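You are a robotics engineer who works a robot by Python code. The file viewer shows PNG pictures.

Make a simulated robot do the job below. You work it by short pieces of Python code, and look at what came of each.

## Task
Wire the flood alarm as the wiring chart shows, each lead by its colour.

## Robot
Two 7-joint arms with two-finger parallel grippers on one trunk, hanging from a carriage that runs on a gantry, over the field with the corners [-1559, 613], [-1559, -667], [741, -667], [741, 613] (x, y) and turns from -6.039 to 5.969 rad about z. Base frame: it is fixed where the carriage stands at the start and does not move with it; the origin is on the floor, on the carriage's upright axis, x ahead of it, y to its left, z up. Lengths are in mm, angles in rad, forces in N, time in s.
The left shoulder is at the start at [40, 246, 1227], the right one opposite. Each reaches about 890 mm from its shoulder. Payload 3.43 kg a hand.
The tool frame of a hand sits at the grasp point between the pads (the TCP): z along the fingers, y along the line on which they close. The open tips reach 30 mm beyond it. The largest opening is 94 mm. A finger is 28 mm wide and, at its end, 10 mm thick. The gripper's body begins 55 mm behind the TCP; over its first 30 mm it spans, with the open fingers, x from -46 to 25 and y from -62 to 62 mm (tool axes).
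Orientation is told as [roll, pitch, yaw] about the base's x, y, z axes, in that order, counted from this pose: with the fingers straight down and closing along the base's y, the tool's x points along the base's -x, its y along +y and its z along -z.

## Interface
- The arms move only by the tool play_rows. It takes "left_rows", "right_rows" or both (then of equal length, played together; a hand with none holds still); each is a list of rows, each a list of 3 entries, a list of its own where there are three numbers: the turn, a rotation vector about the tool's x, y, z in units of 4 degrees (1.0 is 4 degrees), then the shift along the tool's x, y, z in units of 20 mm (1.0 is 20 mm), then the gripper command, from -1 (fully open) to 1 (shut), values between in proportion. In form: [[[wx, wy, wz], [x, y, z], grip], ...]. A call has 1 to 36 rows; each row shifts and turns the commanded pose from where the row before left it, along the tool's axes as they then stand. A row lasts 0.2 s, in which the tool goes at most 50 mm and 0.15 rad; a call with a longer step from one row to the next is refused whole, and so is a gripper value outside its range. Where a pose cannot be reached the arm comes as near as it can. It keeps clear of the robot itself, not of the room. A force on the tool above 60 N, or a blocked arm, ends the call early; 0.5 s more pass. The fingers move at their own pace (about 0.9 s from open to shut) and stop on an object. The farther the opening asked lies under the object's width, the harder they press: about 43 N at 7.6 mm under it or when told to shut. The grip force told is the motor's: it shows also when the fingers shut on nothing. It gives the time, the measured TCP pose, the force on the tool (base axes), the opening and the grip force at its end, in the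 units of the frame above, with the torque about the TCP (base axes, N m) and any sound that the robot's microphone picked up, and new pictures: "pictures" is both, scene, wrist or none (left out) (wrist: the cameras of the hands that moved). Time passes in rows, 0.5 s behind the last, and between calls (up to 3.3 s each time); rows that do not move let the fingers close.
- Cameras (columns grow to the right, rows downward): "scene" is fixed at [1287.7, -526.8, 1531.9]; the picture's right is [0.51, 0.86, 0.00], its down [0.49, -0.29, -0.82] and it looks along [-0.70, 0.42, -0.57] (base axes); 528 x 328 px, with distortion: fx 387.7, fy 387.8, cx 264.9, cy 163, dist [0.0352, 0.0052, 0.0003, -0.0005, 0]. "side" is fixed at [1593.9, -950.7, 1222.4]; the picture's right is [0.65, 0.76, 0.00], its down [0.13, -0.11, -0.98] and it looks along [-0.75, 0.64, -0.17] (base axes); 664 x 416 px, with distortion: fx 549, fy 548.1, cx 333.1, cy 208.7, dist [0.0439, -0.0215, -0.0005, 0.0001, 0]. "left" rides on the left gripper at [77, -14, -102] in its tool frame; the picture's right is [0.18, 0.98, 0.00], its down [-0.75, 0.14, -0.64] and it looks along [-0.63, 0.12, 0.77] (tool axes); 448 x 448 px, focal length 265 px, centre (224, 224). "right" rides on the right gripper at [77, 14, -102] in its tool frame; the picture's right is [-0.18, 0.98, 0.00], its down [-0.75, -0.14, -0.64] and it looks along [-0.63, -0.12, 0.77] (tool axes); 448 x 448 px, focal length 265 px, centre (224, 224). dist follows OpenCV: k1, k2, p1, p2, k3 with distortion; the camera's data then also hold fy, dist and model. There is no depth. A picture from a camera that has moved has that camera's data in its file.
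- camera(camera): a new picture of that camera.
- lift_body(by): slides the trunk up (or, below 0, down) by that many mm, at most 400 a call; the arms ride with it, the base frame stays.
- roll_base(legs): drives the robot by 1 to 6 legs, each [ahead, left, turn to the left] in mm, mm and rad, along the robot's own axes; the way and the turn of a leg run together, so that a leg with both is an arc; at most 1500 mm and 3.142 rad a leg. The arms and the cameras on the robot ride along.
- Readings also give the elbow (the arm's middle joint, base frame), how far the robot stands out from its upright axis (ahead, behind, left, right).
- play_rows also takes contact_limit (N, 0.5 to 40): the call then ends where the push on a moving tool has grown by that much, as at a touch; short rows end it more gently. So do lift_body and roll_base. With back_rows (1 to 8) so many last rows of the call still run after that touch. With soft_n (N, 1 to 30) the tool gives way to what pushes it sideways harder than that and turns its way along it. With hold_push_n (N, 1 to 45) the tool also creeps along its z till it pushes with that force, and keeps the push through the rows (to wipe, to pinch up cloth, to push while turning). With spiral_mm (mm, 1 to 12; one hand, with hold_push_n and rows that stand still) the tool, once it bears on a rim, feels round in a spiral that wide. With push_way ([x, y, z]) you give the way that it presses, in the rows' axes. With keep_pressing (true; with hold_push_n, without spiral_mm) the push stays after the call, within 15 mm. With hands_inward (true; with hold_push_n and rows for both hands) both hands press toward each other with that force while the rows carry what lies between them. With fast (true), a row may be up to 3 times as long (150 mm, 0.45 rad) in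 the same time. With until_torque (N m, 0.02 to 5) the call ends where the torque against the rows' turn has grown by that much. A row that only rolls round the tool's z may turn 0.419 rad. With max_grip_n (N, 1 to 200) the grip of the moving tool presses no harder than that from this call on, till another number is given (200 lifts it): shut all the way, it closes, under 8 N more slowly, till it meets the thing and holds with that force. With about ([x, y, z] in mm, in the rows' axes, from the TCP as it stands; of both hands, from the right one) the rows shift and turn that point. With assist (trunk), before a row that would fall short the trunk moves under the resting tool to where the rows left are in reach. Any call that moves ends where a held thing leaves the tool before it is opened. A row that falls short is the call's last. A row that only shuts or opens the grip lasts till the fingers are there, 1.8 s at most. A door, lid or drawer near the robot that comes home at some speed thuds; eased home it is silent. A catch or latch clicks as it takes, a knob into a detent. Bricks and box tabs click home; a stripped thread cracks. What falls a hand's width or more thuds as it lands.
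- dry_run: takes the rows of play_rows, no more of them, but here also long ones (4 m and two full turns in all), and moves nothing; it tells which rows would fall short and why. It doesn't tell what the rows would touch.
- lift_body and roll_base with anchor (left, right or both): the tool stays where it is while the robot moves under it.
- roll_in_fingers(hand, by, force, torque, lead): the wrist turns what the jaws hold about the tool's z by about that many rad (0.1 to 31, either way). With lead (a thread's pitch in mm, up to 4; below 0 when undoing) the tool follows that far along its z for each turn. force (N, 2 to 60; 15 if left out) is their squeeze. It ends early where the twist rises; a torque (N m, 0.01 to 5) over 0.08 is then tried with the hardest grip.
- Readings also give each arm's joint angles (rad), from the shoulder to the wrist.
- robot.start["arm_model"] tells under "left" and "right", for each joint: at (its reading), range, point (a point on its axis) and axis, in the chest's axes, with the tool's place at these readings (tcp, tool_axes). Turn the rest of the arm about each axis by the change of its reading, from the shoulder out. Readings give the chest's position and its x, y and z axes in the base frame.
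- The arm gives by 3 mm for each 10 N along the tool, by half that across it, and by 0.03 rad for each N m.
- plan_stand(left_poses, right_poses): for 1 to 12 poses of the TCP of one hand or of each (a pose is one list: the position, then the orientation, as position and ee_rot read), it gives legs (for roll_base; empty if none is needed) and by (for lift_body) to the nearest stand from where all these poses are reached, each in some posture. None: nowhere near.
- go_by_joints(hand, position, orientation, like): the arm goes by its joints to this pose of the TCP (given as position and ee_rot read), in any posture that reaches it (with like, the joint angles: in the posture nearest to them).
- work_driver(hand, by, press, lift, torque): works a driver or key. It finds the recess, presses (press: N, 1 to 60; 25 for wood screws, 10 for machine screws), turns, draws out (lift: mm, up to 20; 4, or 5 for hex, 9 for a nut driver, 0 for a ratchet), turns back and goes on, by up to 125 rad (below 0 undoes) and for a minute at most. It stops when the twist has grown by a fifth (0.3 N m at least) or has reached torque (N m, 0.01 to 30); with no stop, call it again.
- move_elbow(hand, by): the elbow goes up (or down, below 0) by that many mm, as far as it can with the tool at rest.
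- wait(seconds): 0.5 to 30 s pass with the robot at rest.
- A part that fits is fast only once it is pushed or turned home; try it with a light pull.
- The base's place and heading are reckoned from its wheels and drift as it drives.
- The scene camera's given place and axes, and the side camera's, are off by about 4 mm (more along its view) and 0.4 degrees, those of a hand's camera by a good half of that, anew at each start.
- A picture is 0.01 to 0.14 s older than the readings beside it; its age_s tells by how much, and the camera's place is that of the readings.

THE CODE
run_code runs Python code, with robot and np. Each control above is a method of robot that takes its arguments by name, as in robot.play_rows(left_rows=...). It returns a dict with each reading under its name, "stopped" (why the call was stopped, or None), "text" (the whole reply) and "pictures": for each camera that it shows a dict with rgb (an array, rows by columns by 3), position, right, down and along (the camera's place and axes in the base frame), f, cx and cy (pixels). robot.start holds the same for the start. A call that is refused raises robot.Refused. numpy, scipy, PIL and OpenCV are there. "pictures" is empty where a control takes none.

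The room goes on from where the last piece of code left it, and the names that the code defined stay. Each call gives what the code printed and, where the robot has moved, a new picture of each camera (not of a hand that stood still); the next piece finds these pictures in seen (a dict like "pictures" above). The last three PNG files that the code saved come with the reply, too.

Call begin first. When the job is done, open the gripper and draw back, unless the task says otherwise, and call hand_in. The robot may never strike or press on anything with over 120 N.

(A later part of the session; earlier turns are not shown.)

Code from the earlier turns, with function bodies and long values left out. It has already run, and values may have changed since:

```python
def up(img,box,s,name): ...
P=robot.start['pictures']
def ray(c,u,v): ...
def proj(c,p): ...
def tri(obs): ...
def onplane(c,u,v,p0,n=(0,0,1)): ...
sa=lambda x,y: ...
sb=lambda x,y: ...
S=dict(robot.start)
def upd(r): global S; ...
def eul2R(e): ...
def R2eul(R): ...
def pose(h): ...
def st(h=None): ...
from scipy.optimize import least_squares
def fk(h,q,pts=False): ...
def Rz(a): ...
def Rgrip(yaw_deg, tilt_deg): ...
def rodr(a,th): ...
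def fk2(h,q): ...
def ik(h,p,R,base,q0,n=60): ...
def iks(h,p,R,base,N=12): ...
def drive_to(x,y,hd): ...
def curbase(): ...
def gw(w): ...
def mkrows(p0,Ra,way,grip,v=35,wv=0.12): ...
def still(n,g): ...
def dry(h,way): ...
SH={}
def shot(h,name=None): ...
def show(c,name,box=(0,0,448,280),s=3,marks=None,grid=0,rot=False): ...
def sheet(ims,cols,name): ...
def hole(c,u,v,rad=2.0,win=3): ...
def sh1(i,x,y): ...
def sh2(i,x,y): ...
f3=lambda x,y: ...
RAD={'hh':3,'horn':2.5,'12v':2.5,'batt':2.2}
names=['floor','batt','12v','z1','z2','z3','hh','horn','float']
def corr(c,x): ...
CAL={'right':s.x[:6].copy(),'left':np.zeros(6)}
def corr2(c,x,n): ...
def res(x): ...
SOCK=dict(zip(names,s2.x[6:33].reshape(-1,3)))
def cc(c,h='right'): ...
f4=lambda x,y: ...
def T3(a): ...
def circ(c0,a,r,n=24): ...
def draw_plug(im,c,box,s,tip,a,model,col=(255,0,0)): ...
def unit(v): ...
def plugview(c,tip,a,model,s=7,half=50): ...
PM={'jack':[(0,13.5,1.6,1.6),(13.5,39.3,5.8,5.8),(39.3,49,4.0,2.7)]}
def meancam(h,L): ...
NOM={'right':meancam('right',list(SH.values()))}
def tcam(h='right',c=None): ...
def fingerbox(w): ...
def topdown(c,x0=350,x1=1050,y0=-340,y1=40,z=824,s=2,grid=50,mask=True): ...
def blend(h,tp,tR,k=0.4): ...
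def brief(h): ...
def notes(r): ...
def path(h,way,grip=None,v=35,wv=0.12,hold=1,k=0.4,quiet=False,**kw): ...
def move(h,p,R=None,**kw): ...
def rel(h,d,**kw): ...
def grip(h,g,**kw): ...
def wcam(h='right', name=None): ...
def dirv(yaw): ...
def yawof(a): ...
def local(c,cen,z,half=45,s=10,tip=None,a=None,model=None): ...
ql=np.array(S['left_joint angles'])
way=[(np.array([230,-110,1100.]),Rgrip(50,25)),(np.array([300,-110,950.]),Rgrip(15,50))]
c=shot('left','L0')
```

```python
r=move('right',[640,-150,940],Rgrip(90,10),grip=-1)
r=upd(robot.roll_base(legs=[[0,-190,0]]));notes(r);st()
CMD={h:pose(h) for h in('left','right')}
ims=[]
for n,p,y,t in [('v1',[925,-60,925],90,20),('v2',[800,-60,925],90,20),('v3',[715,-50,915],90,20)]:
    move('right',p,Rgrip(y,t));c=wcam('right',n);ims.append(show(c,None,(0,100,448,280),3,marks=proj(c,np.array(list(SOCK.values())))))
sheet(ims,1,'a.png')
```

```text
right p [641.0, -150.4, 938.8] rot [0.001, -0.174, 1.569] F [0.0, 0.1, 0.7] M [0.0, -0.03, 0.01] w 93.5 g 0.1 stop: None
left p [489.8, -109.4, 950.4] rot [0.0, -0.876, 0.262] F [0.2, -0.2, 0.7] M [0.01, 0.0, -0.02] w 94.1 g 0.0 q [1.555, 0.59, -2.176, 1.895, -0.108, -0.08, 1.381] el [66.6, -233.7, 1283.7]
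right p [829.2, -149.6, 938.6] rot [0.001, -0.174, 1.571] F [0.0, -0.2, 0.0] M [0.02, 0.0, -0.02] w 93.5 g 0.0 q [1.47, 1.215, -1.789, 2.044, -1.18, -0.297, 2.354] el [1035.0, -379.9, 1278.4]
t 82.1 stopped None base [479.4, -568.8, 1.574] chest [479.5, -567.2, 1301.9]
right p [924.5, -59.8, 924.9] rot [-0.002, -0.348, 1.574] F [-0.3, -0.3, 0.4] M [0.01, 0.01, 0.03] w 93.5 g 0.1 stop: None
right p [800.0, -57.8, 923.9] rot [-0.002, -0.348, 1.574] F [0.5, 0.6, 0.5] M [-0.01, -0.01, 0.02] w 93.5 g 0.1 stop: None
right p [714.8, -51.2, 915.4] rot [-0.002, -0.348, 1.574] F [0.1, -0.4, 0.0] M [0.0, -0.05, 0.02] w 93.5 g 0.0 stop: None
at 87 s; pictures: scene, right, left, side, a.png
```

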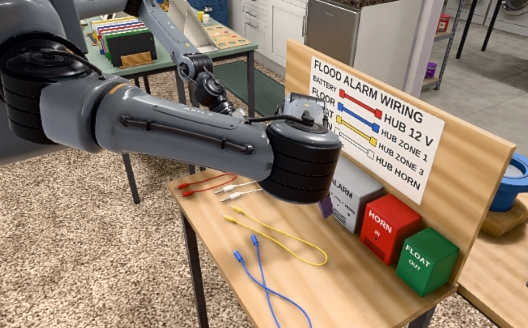

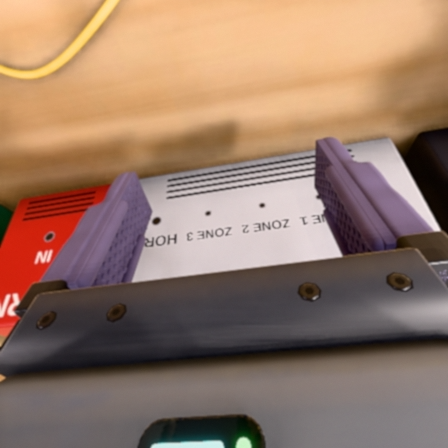

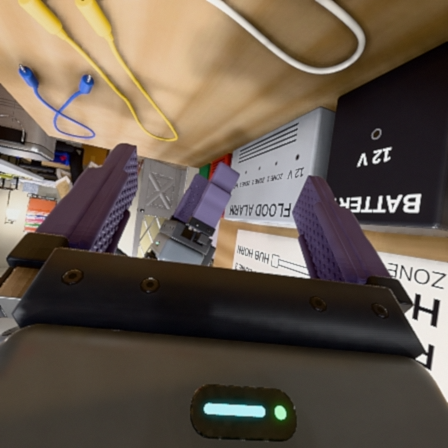

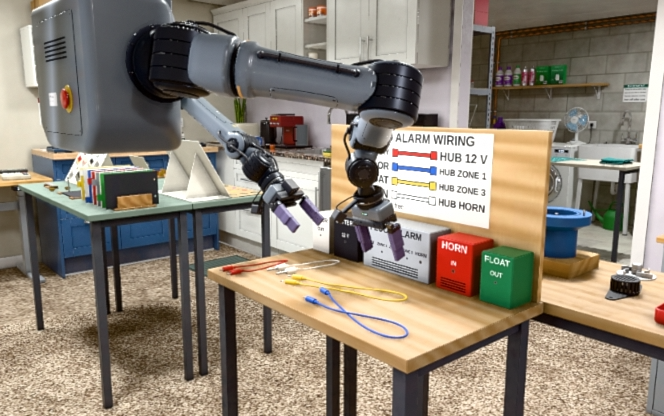

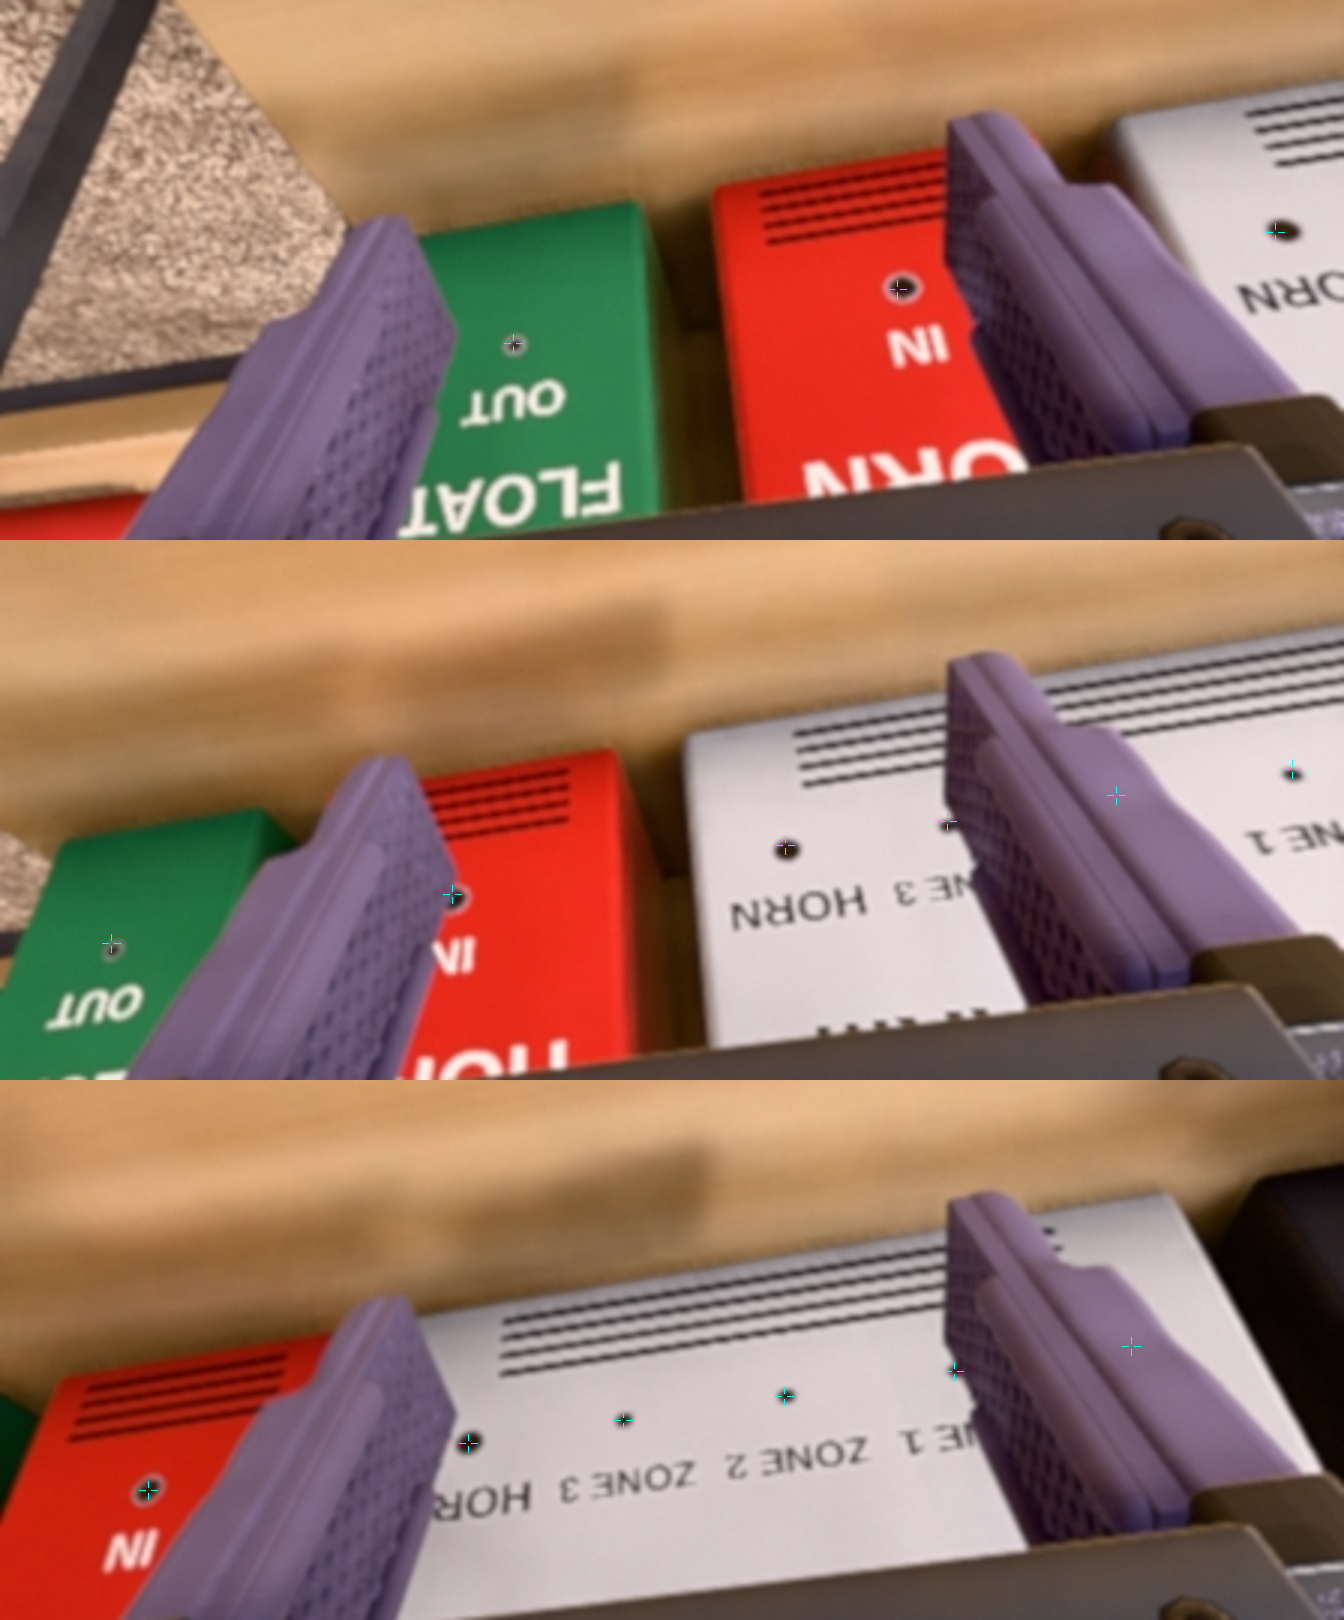

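```python
for k in names: SOCK[k]=np.array([SOCK[k][0],18.4,869.25])
vis={'v1':['float','horn','hh'],'v2':['float','hh','z1'],'v3':['horn','hh','z3','z2']}
for n,ks in vis.items():
    for k in ks:
        c=SH[n];uv=hole(c,*proj(c,SOCK[k]),rad=RAD.get(k,1.6),win=3.5);p=onplane(c,*uv,SOCK[k],(0,1,0));print(n,k,p,p-SOCK[k])
move('right',[900,-130,960],Rgrip(90,10))
ims=[]
for n,p,y,t in [('L1',[560,-110,945],45,45),('L2',[680,-110,945],25,50),('L3',[640,-100,935],80,30),('L4',[620,-100,940],10,50)]:
    w=[(np.array(p,float),Rgrip(y,t))];d=dry('left',w)
    if 'every row' not in d: print(n,d);continue
    path('left',w);c=shot('left',n);ims.append(show(c,None,(100,60,448,260),2,marks=proj(c,np.array(list(SOCK.values())))))
sheet(ims,2,'a.png')
```

```text
v1 float [980.66  18.4  869.44] [-0.36  0.    0.19]
v1 horn [873.28  18.4  869.29] [-1.43  0.    0.04]
v1 hh [778.62  18.4  869.1 ] [-1.8   0.   -0.15]
v2 float [980.25  18.4  871.43] [-0.77  0.    2.18]
v2 hh [780.21  18.4  871.04] [-0.21  0.    1.79]
v2 z1 [653.97  18.4  870.72] [0.33 0.   1.47]
v3 horn [874.26  18.4  869.53] [-0.44  0.    0.28]
v3 hh [779.76  18.4  869.42] [-0.66  0.    0.17]
v3 z3 [737.63  18.4  869.31] [-0.24  0.    0.06]
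v3 z2 [695.28  18.4  869.22] [-0.47  0.   -0.03]
off by [ 0.2 -3.1  0.2]
right p [900.2, -133.1, 960.2] rot [0.001, -0.18, 1.572] F [-0.7, -0.3, -0.5] M [0.03, 0.01, -0.01] w 93.5 g 0.1 stop: None
left p [561.5, -109.1, 945.1] rot [0.002, -0.79, 0.79] F [-0.2, -0.3, 0.1] M [0.0, 0.05, 0.03] w 94.1 g 0.1 stop: None
left p [680.6, -111.1, 944.7] rot [-0.005, -0.87, 0.443] F [0.0, -0.1, -0.3] M [-0.03, 0.01, -0.01] w 94.1 g 0.1 stop: None
left p [639.2, -100.8, 934.3] rot [0.002, -0.523, 1.394] F [0.2, -0.3, 0.1] M [0.04, -0.01, -0.01] w 94.1 g 0.1 stop: None
left p [619.9, -100.2, 939.7] rot [0.002, -0.878, 0.172] F [-0.5, -0.6, 0.2] M [0.01, 0.04, -0.02] w 94.1 g 0.0 stop: None
at 97 s; pictures: scene, right, left, side, a.png
```

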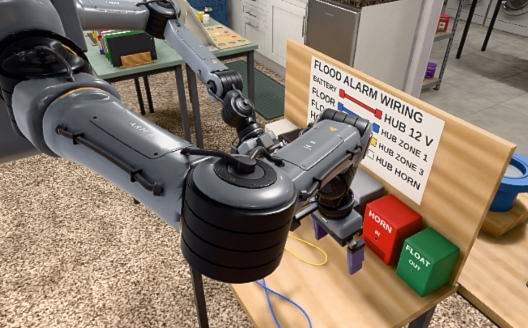

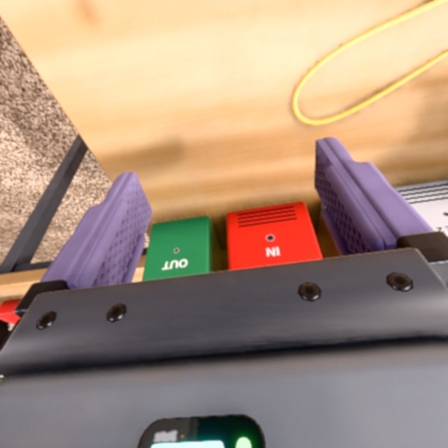

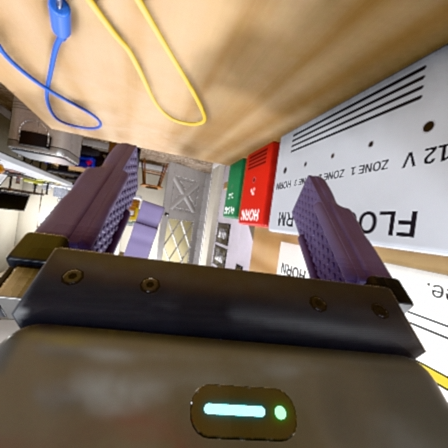

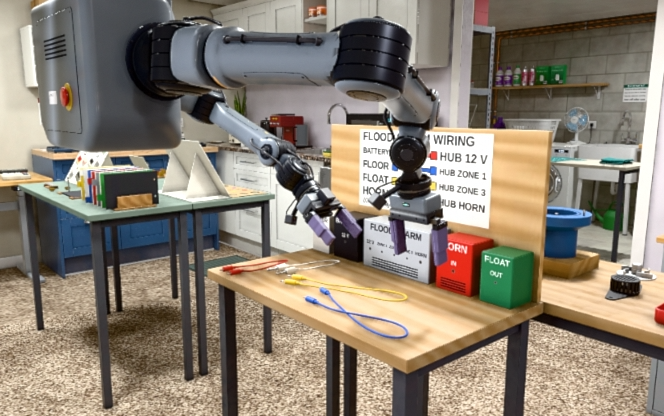

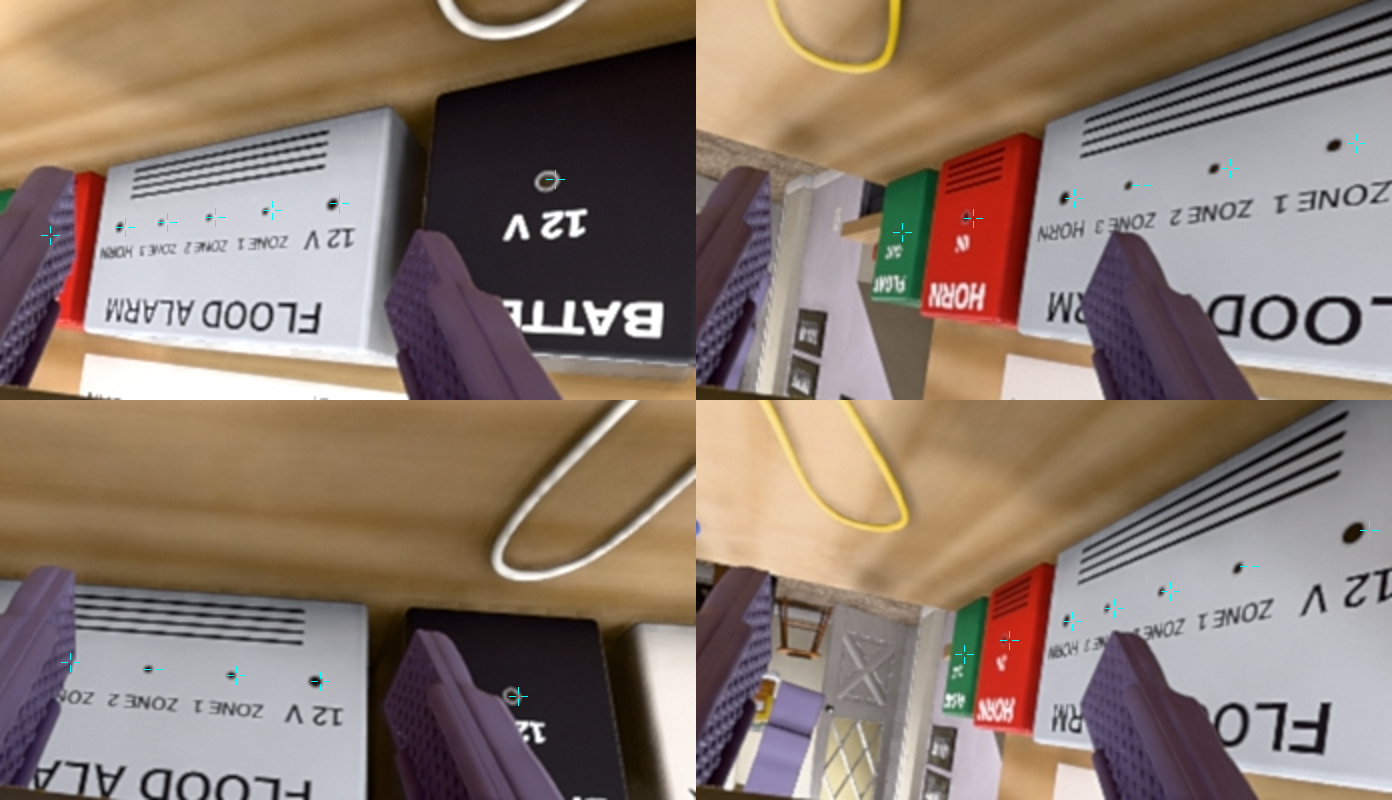

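```python
for k in names: SOCK[k][0]-=0.5;SOCK[k][2]=869.5
def sh3(i,x,y): return ((x-696*(i%2))/2+100-.5,(y-400*(i//2))/2+60-.5)
obl=[('L1','hh',sh3(0,120,227)),('L1','z3',sh3(0,161,222)),('L1','z2',sh3(0,209,217)),('L1','z1',sh3(0,266,211)),('L1','12v',sh3(0,333,204)),('L1','batt',sh3(0,547,181)),
('L2','hh',sh3(1,1065,198)),('L2','z3',sh3(1,1128,185)),('L2','z2',sh3(1,1214,169)),('L2','z1',sh3(1,1334,145)),
('L3','z2',sh3(2,148,669)),('L3','z1',sh3(2,231,675)),('L3','12v',sh3(2,315,681)),
('L4','hh',sh3(3,1066,621)),('L4','z3',sh3(3,1108,608)),('L4','z2',sh3(3,1162,591)),('L4','z1',sh3(3,1238,568)),('L4','12v',sh3(3,1353,532))]
OBL=[(s_,k,hole(SH[s_],*uv,rad=RAD.get(k,1.6),win=1.5)) for s_,k,uv in obl]
shl=['L1','L2','L3','L4']
def resl(x):
    N=x[6:].reshape(-1,6);C={s_:corr2(SH[s_],x[:6],N[i]) for i,s_ in enumerate(shl)};r=[]
    for s_,k,uv in OBL: r+=list((proj(C[s_],SOCK[k])-uv)/.25)
    return np.r_[r,x[:3]/[2,2,4],x[3:6]/.005,(N/[.7,.7,.7,.002,.002,.002]).ravel()]
sl=least_squares(resl,np.zeros(30));CAL['left']=sl.x[:6];print(sl.x[:3],np.degrees(sl.x[3:6]),sl.fun[:36].std()*.25,sl.x[6:].reshape(-1,6)[:,:3])
NOM['left']=meancam('left',[SH[n] for n in shl+['L0']]);print(NOM['left']['position'])
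LP=(np.array([380,-90,950.]),Rgrip(10,50))
path('left',[LP])
TILT=4
tip=np.array([552,-199,826.2]);a=dirv(204);g=tip-a*32
path('right',[([760,-170,940],Rgrip(150,TILT)),([g[0],g[1],882],Rgrip(204,TILT))],grip=gw(30))
c=wcam();im,L=local(c,tip-a*25,826.2,tip=tip,a=a,model=PM['jack']);im.save('a.png')
```

```text
[ 3.7   0.21 -1.49] [ 0.08 -0.01 -0.05] 0.23353227285297004 [[ 0.2   0.01 -0.5 ]
 [-1.22  0.9   0.15]
 [ 0.85  0.17  0.04]
 [ 0.14  0.08  0.15]]
[  77.26  -14.94 -102.84]
left p [379.2, -89.4, 950.8] rot [-0.004, -0.874, 0.179] F [-0.5, -0.5, 0.5] M [0.03, -0.01, 0.02] w 94.1 g 0.1 stop: None
right p [579.8, -186.8, 882.6] rot [0.002, -0.072, -2.73] F [-0.1, 0.5, -0.3] M [-0.02, 0.02, 0.0] w 29.4 g 0.0 stop: None
at 103 s; pictures: scene, right, left, side, a.png
```

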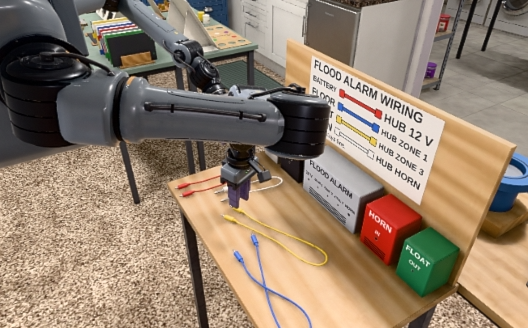

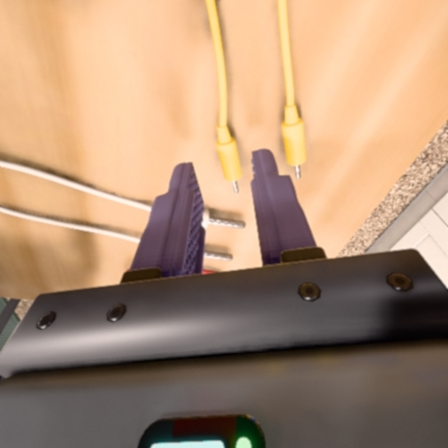

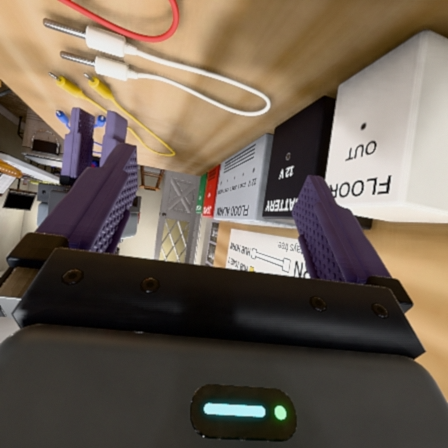

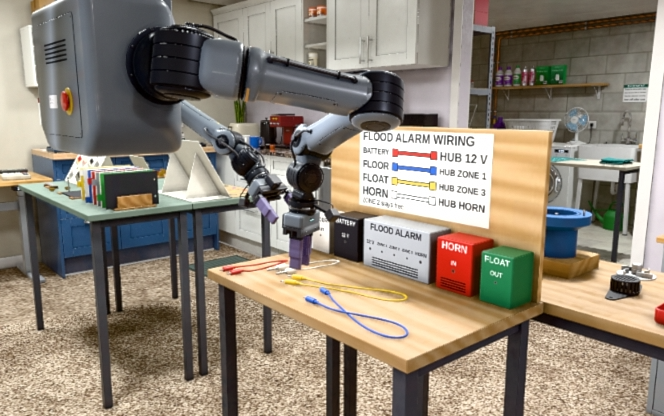

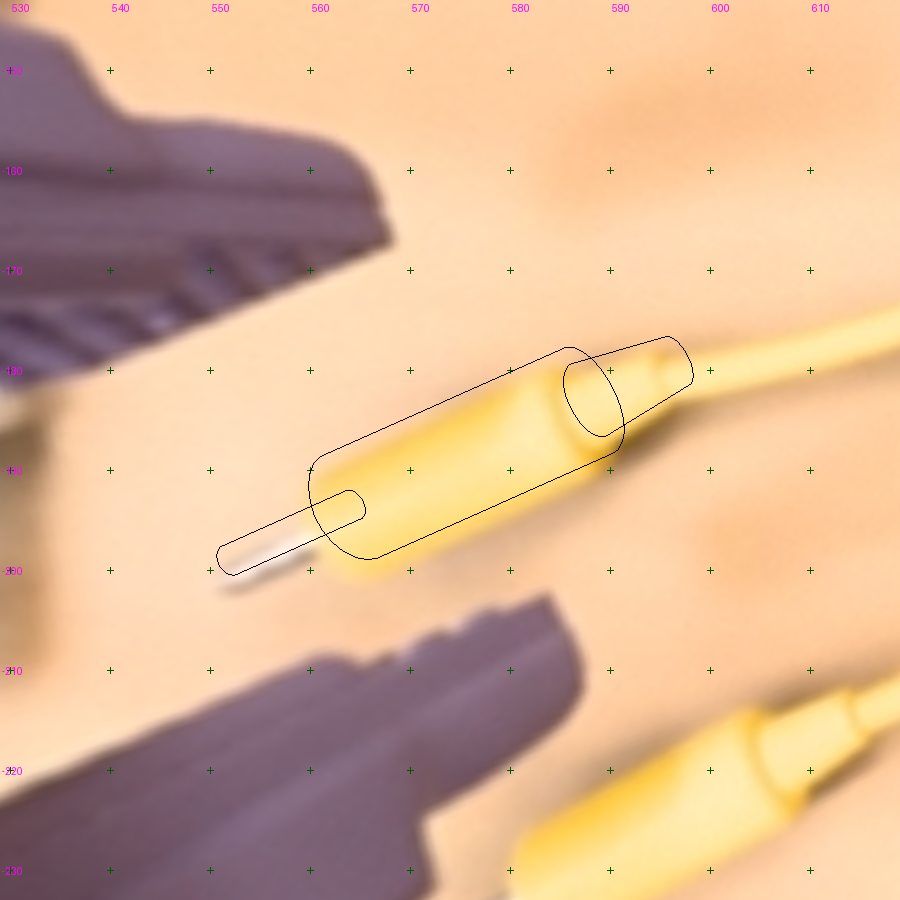

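```python
ZG=852.3
def descend(tip,yw,back,w=26):
    g=np.array(tip)-dirv(yw)*back
    path('right',[([g[0],g[1],872],Rgrip(yw,TILT))],grip=gw(w),v=10,quiet=True,hold=1)
    return move('right',[g[0],g[1],ZG],v=5,contact_limit=4,hold=2)
tip=np.array([552.3,-200.9,826.2]);yw=204.5
r=descend(tip,yw,33.3)
c=wcam('right','pre');im,L=local(c,tip-dirv(yw)*25,826.2,half=35,s=12,tip=tip,a=dirv(yw),model=PM['jack']);im.save('a.png')
print(c['tcp'],c['R'].T@(tip-c['tcp']))
```

```text
right p [582.9, -185.7, 852.8] rot [0.004, -0.072, -2.712] F [-0.1, -0.2, -0.5] M [-0.02, -0.02, 0.01] w 25.3 g 0.0 stop: None
[ 583.33 -185.96  852.73] [-32.43   0.54  28.94]
at 106 s; pictures: scene, right, side, a.png
```

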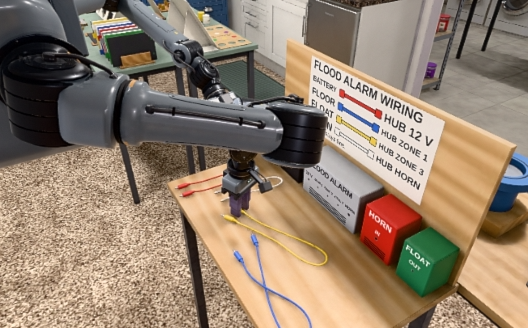

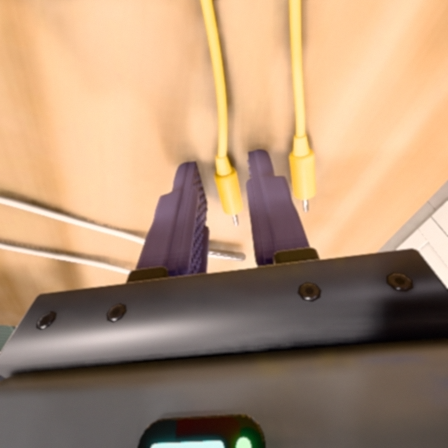

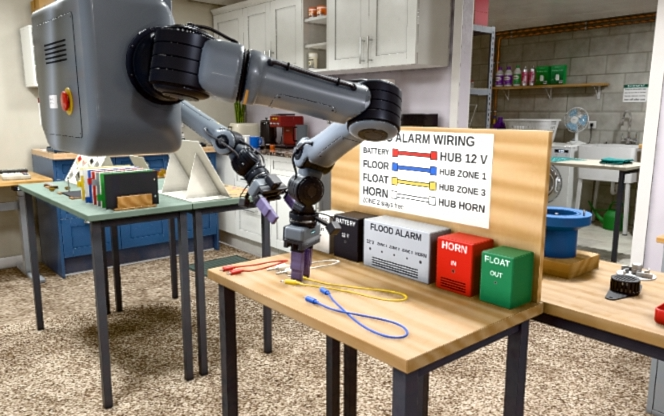

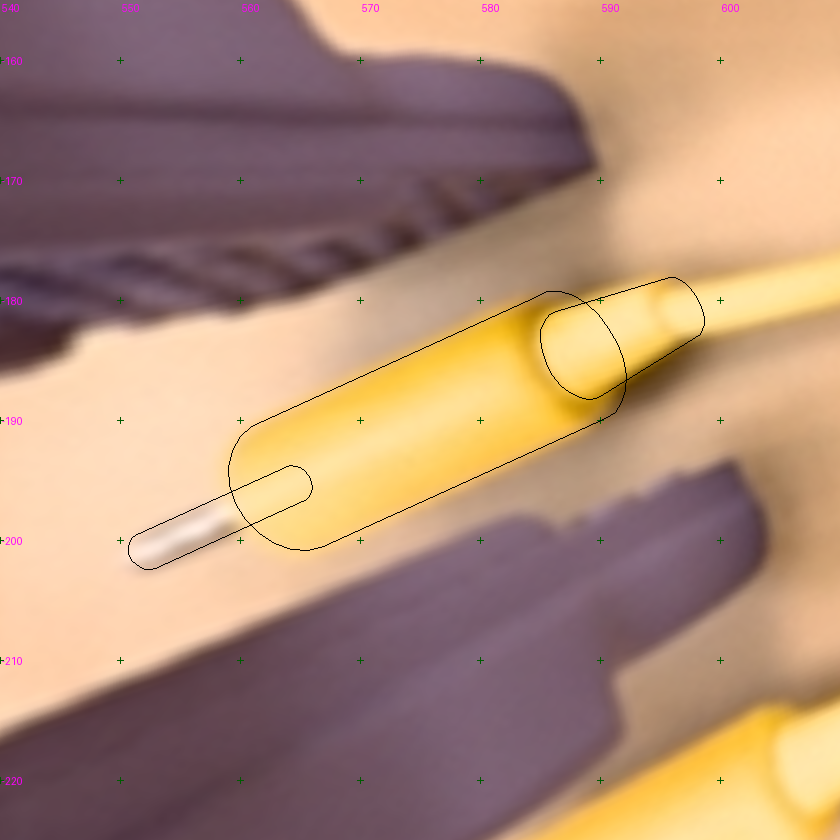

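```python
TIP=np.array([-32.4,0,28.9]);AX=np.array([-np.cos(np.radians(TILT)),0,np.sin(np.radians(TILT))])
r=grip('right',1.0,max_grip_n=200)
c=wcam();i1=show(c,None,(170,120,290,260),5,grid=10)
r=rel('right',[0,0,50],v=10)
c=wcam();i2=show(c,None,(170,120,290,260),5,grid=10);sheet([i1,i2],2,'a.png')
way=[([610,-150,925],Rgrip(170,TILT)),([690,-80,925],Rgrip(110,TILT)),([740,-60,905],Rgrip(90,TILT))]
r=path('right',way,v=15,wv=0.08)
r=path('left',[([600,-75,915],Rgrip(5,52))])
def lview(name,model,half=45,s=10,rot=True,extra=None):
    c=wcam('left');p,R=pose('right');tip=p+R@TIP;a=R@AX
    m=proj(c,tip-a*20).round().astype(int);box=np.array([m[0]-half,m[1]-half,m[0]+half,m[1]+half])
    mk=[p+R@np.array([x,S['right_width']/2+4,z]) for x,z in((14,30),(-14,30))]
    if extra is not None: mk.append(extra)
    im=show(c,None,tuple(box),s,marks=proj(c,np.array(mk)));draw_plug(im,c,box,s,tip,a,model)
    im=im.rotate(180)
    if name: im.save(name)
    return c,im
c,_=lview('b.png',PM['jack'])
```

```text
right p [582.8, -185.7, 852.8] rot [0.004, -0.072, -2.712] F [0.3, -0.1, 0.1] M [-0.02, 0.0, 0.01] w 10.2 g 43.3 stop: None
right p [583.0, -184.4, 902.8] rot [0.004, -0.072, -2.712] F [0.1, 0.5, -0.2] M [-0.01, 0.04, -0.01] w 10.2 g 43.3 stop: None
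right p [742.1, -60.3, 905.5] rot [0.004, -0.072, 1.566] F [-0.2, 0.6, 0.0] M [0.01, 0.0, -0.01] w 10.3 g 43.2 stop: None
left p [600.3, -74.6, 914.0] rot [-0.009, -0.904, 0.091] F [0.1, 0.1, 0.6] M [0.01, 0.01, -0.01] w 94.1 g 0.0 stop: None
at 117 s; pictures: scene, right, left, side, a.png, b.png
```

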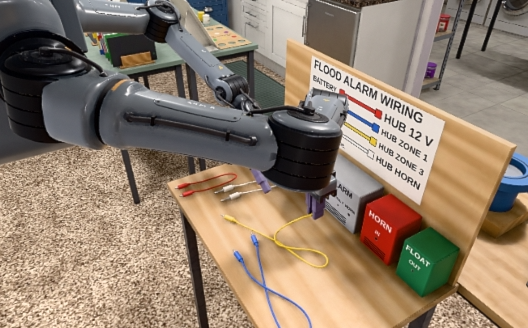

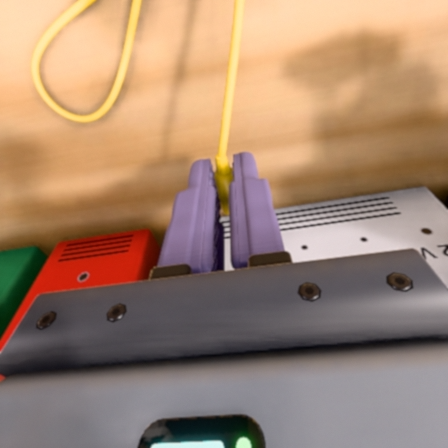

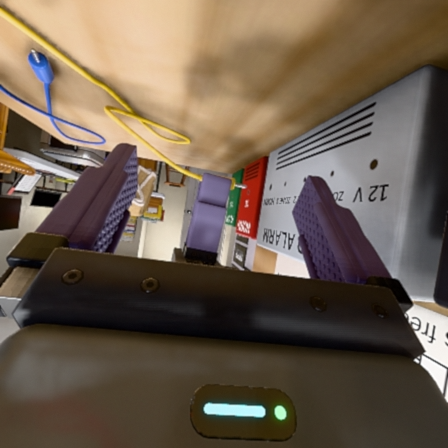

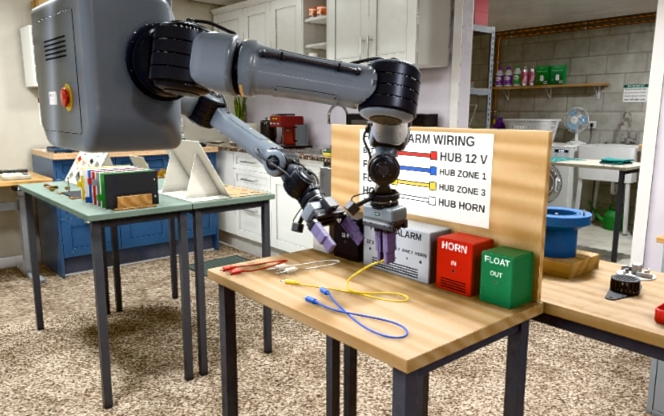

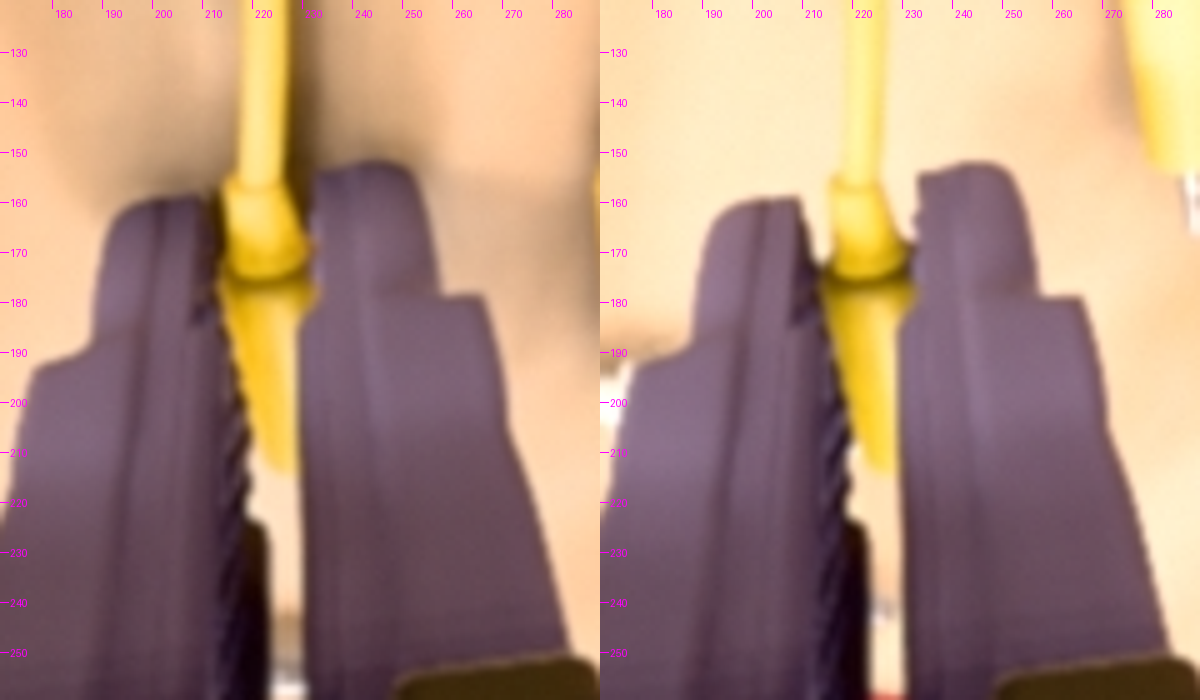

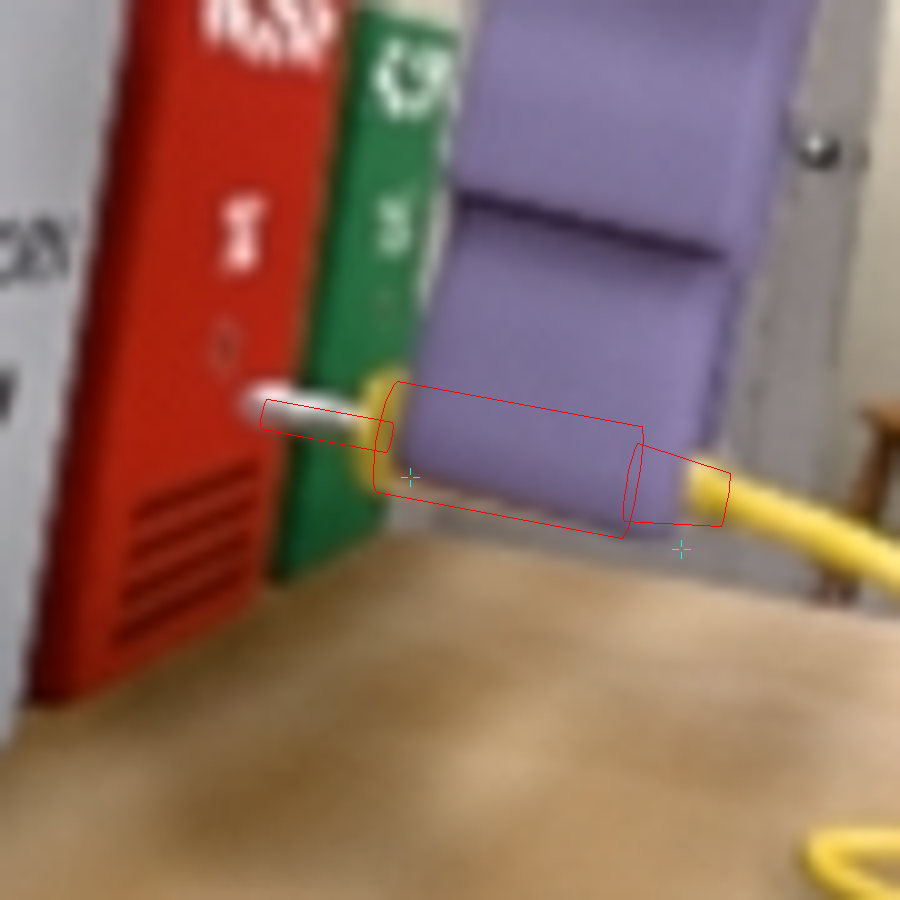

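```python
RI=Rgrip(90,TILT)
def tcp_for(k,gap,dx=0,dz=0): return SOCK[k]+[dx,-gap,dz]-RI@TIP
r=path('right',[([850,-60,925],RI),(tcp_for('float',25,0,10),RI),(tcp_for('float',8),RI)],v=15,hold=2)
w=[(np.array([835,-75,915.]),Rgrip(12,52))];print(dry('left',w))
r=path('left',w,v=25)
c,_=lview('b.png',PM['jack'],extra=SOCK['float'])
c=wcam();show(c,'a.png',(120,120,340,280),5,marks=proj(c,SOCK['float']),grid=10)
```

```text
right p [979.9, -24.5, 896.0] rot [0.004, -0.072, 1.568] F [-0.4, 0.8, -0.1] M [0.0, 0.01, 0.0] w 10.2 g 43.8 stop: None
every row is in reach
left p [834.2, -73.6, 915.2] rot [0.002, -0.909, 0.213] F [-0.8, 0.1, -0.3] M [0.02, -0.03, -0.01] w 94.1 g 0.1 stop: None
at 124 s; pictures: scene, right, left, side, b.png, a.png
```

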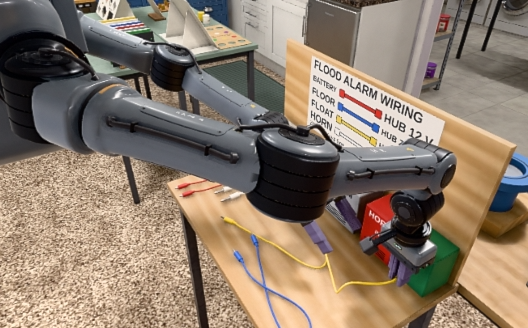

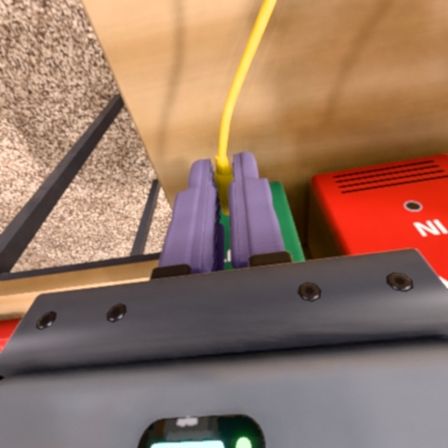

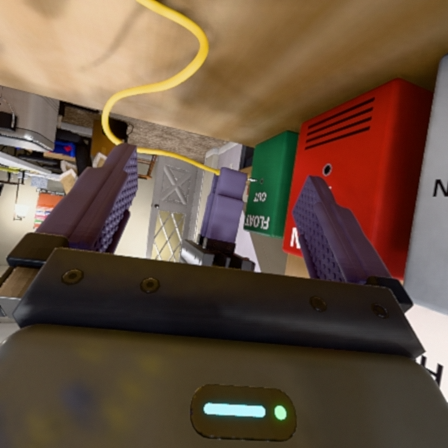

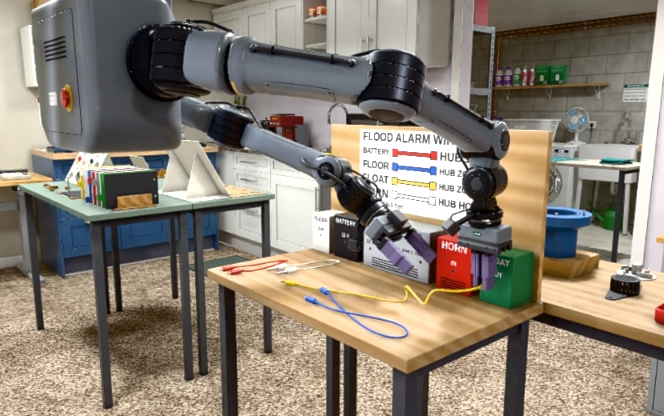

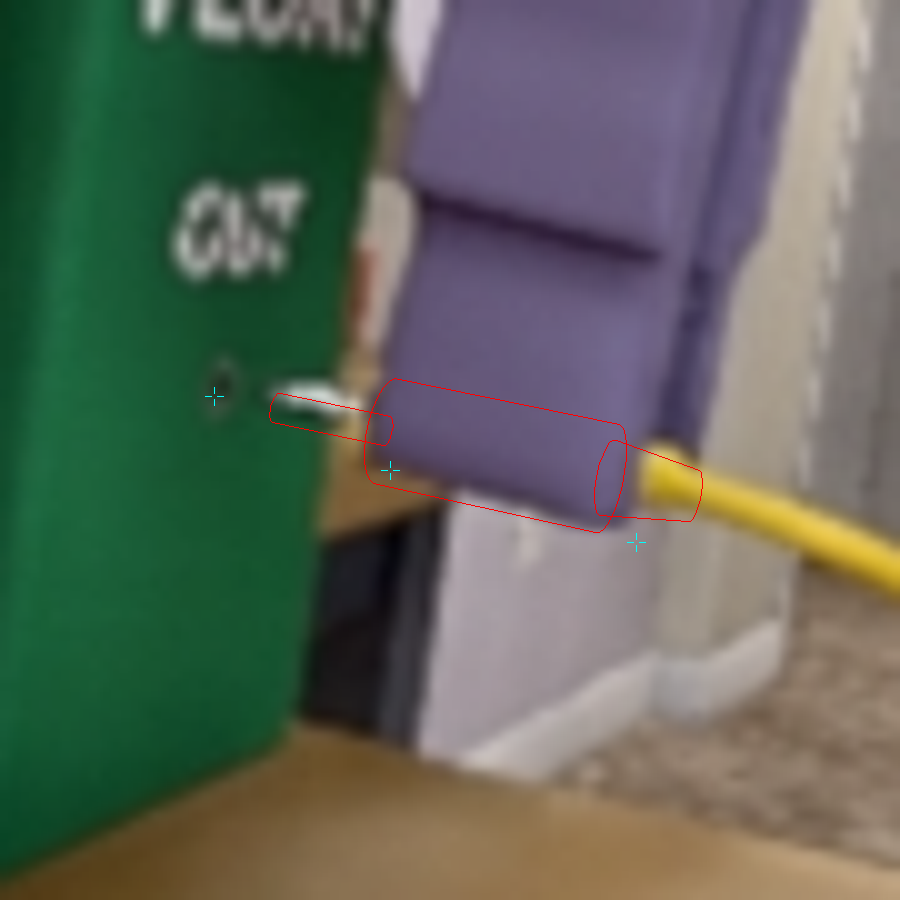

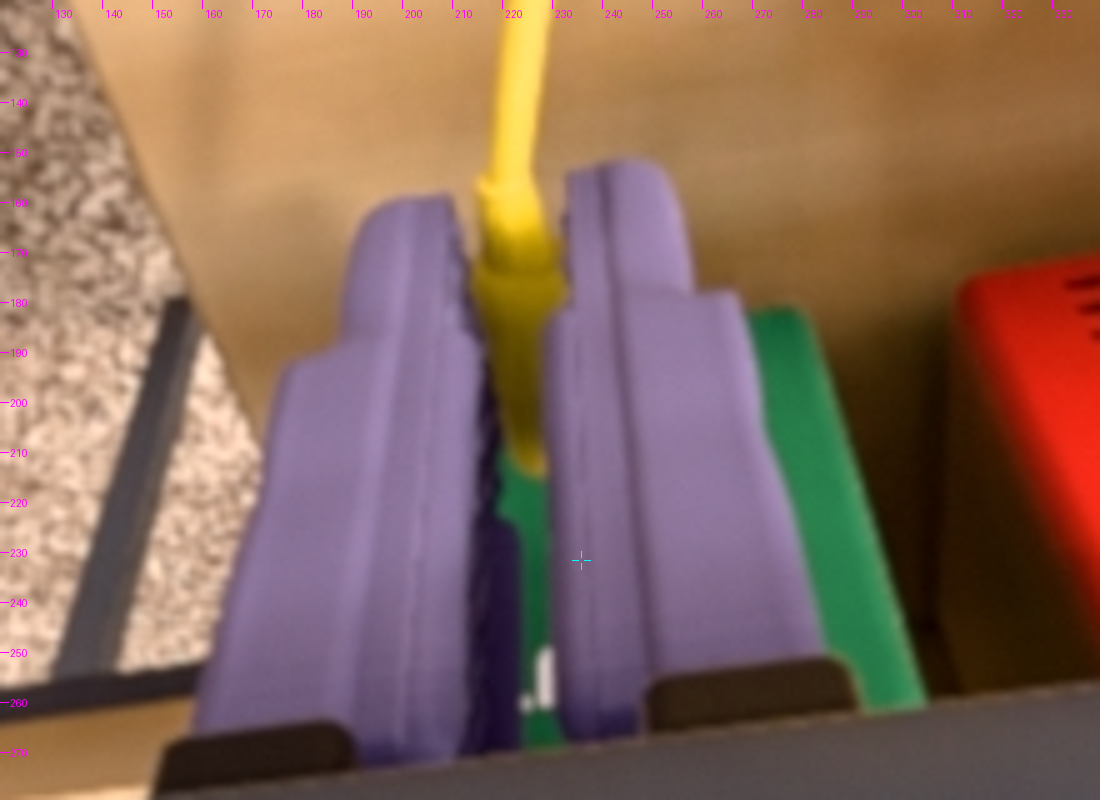

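```python
def tipest(keys,c=None):
    c=c or wcam();t=c['tcp']+c['R']@TIP;es=[]
    for k in keys:
        uv=hole(c,*proj(c,SOCK[k]),rad=RAD.get(k,1.6)*1.1,win=4);e=onplane(c,*uv,SOCK[k],(0,1,0))-SOCK[k];es.append(e);print(' ',k,uv,e)
    t=t-np.mean(es,0) if es else t
    return t
t=tipest(['horn']);print('tip',t,t-SOCK['float'])
r=rel('right',[0,12,0],v=1.0,contact_limit=4,hold=3)
c,_=lview('b.png',PM['jack'],extra=SOCK['float'])
t=tipest(['horn']);print('tip',t,t-SOCK['float'])
```

```text
horn [410.19 205.19] [-0.09  0.   -1.11]
tip [980.06  10.41 871.41] [-0.46 -7.99  1.91]
  >> stopped in row 13 (right hand): the force on the tool changed by as much as was asked; the commanded pose now lies on the row's line, as far along as the tool got
right p [981.8, -14.5, 896.3] rot [-0.003, -0.066, 1.565] F [1.1, -0.5, -0.4] M [-0.06, -0.02, -0.02] w 10.2 g 43.2 stop: stopped in row 13 (right hand): the force on the tool changed by as much as was asked; the commanded pose now lies on the row's line, as far along as the tool got
  horn [423.81 193.81] [-1.49 -0.   -0.31]
tip [983.46  19.91 869.87] [2.93 1.51 0.37]
at 127 s; pictures: scene, right, side, b.png
```

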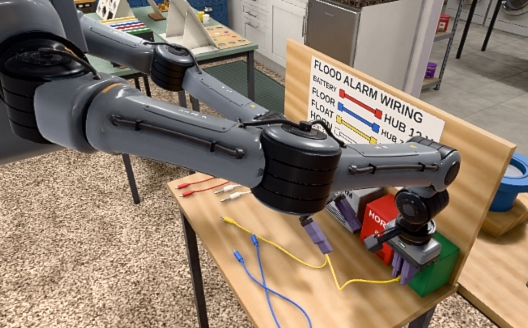

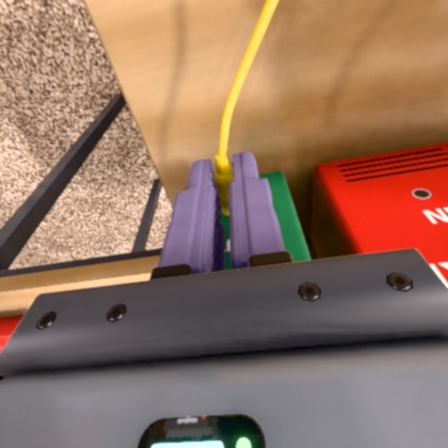

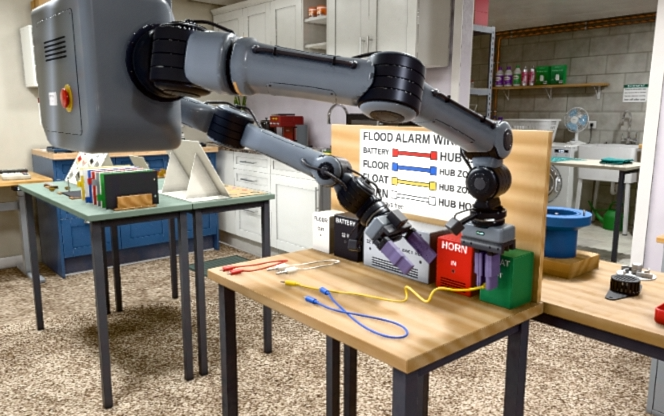

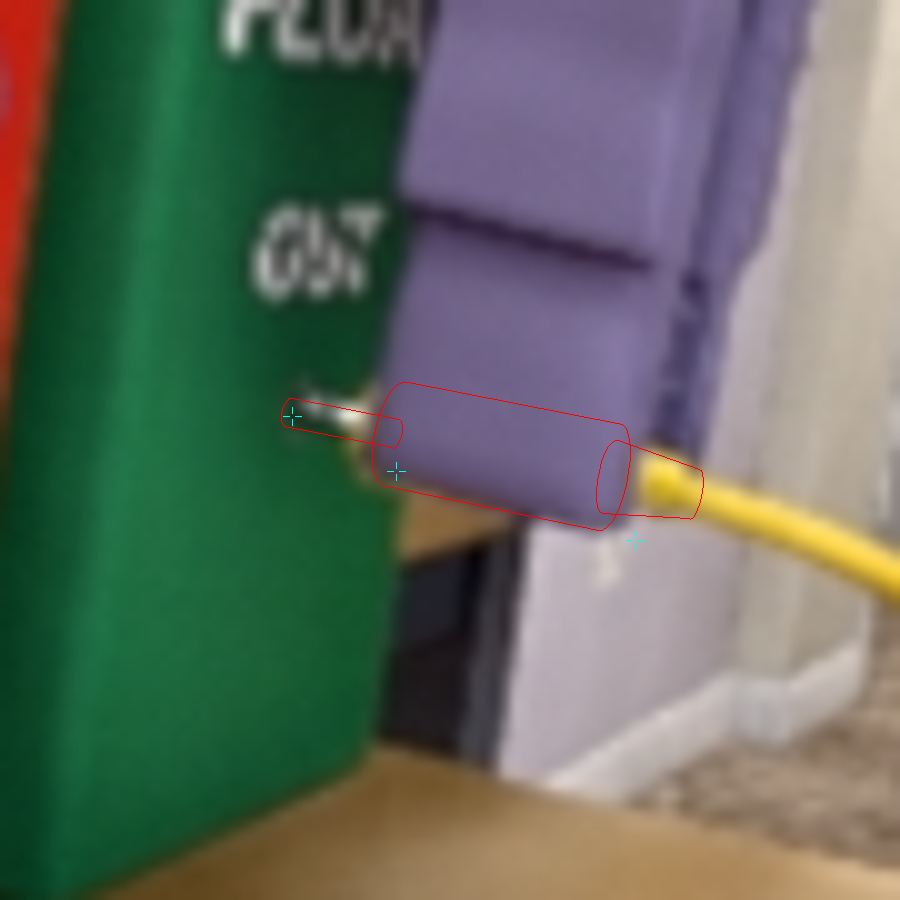

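```python
def steps(d,n,fmax=12,h='right'):
    for i in range(n):
        r=rel(h,d,v=2,hold=3,quiet=True)
        F=np.array(S[h+'_contact_force']);print(i,S[h+'_position'],F,S[h+'_moment'],S[h+'_width'],r['stopped'] or '')
        if np.linalg.norm(F)>fmax or r['stopped']: break
steps([0,1.5,0],6,fmax=10)
c,_=lview('b.png',PM['jack'],extra=SOCK['float'])
```

```text
0 [981.7, -13.1, 895.3] [ 1.1 -3.   1.4] [-0.08, -0.02, 0.01] 10.2 
1 [980.8, -12.0, 896.4] [ 2.  -2.6  0.4] [-0.03, -0.05, -0.06] 10.2 
2 [981.4, -10.4, 897.8] [-0.5 -4.4  1.1] [-0.06, -0.01, 0.01] 10.2 
3 [981.8, -10.2, 895.9] [-0.1 -5.6  3.1] [-0.09, 0.03, 0.03] 10.2 
4 [981.8, -9.8, 896.0] [-1.3 -6.9  3.6] [-0.09, 0.07, 0.03] 10.2 
off by [-0.1 -3.2 -0.1]
5 [981.7, -8.7, 896.2] [ -2.  -10.8   3.9] [-0.07, 0.06, 0.06] 10.2
at 133 s; pictures: scene, right, side, b.png
```

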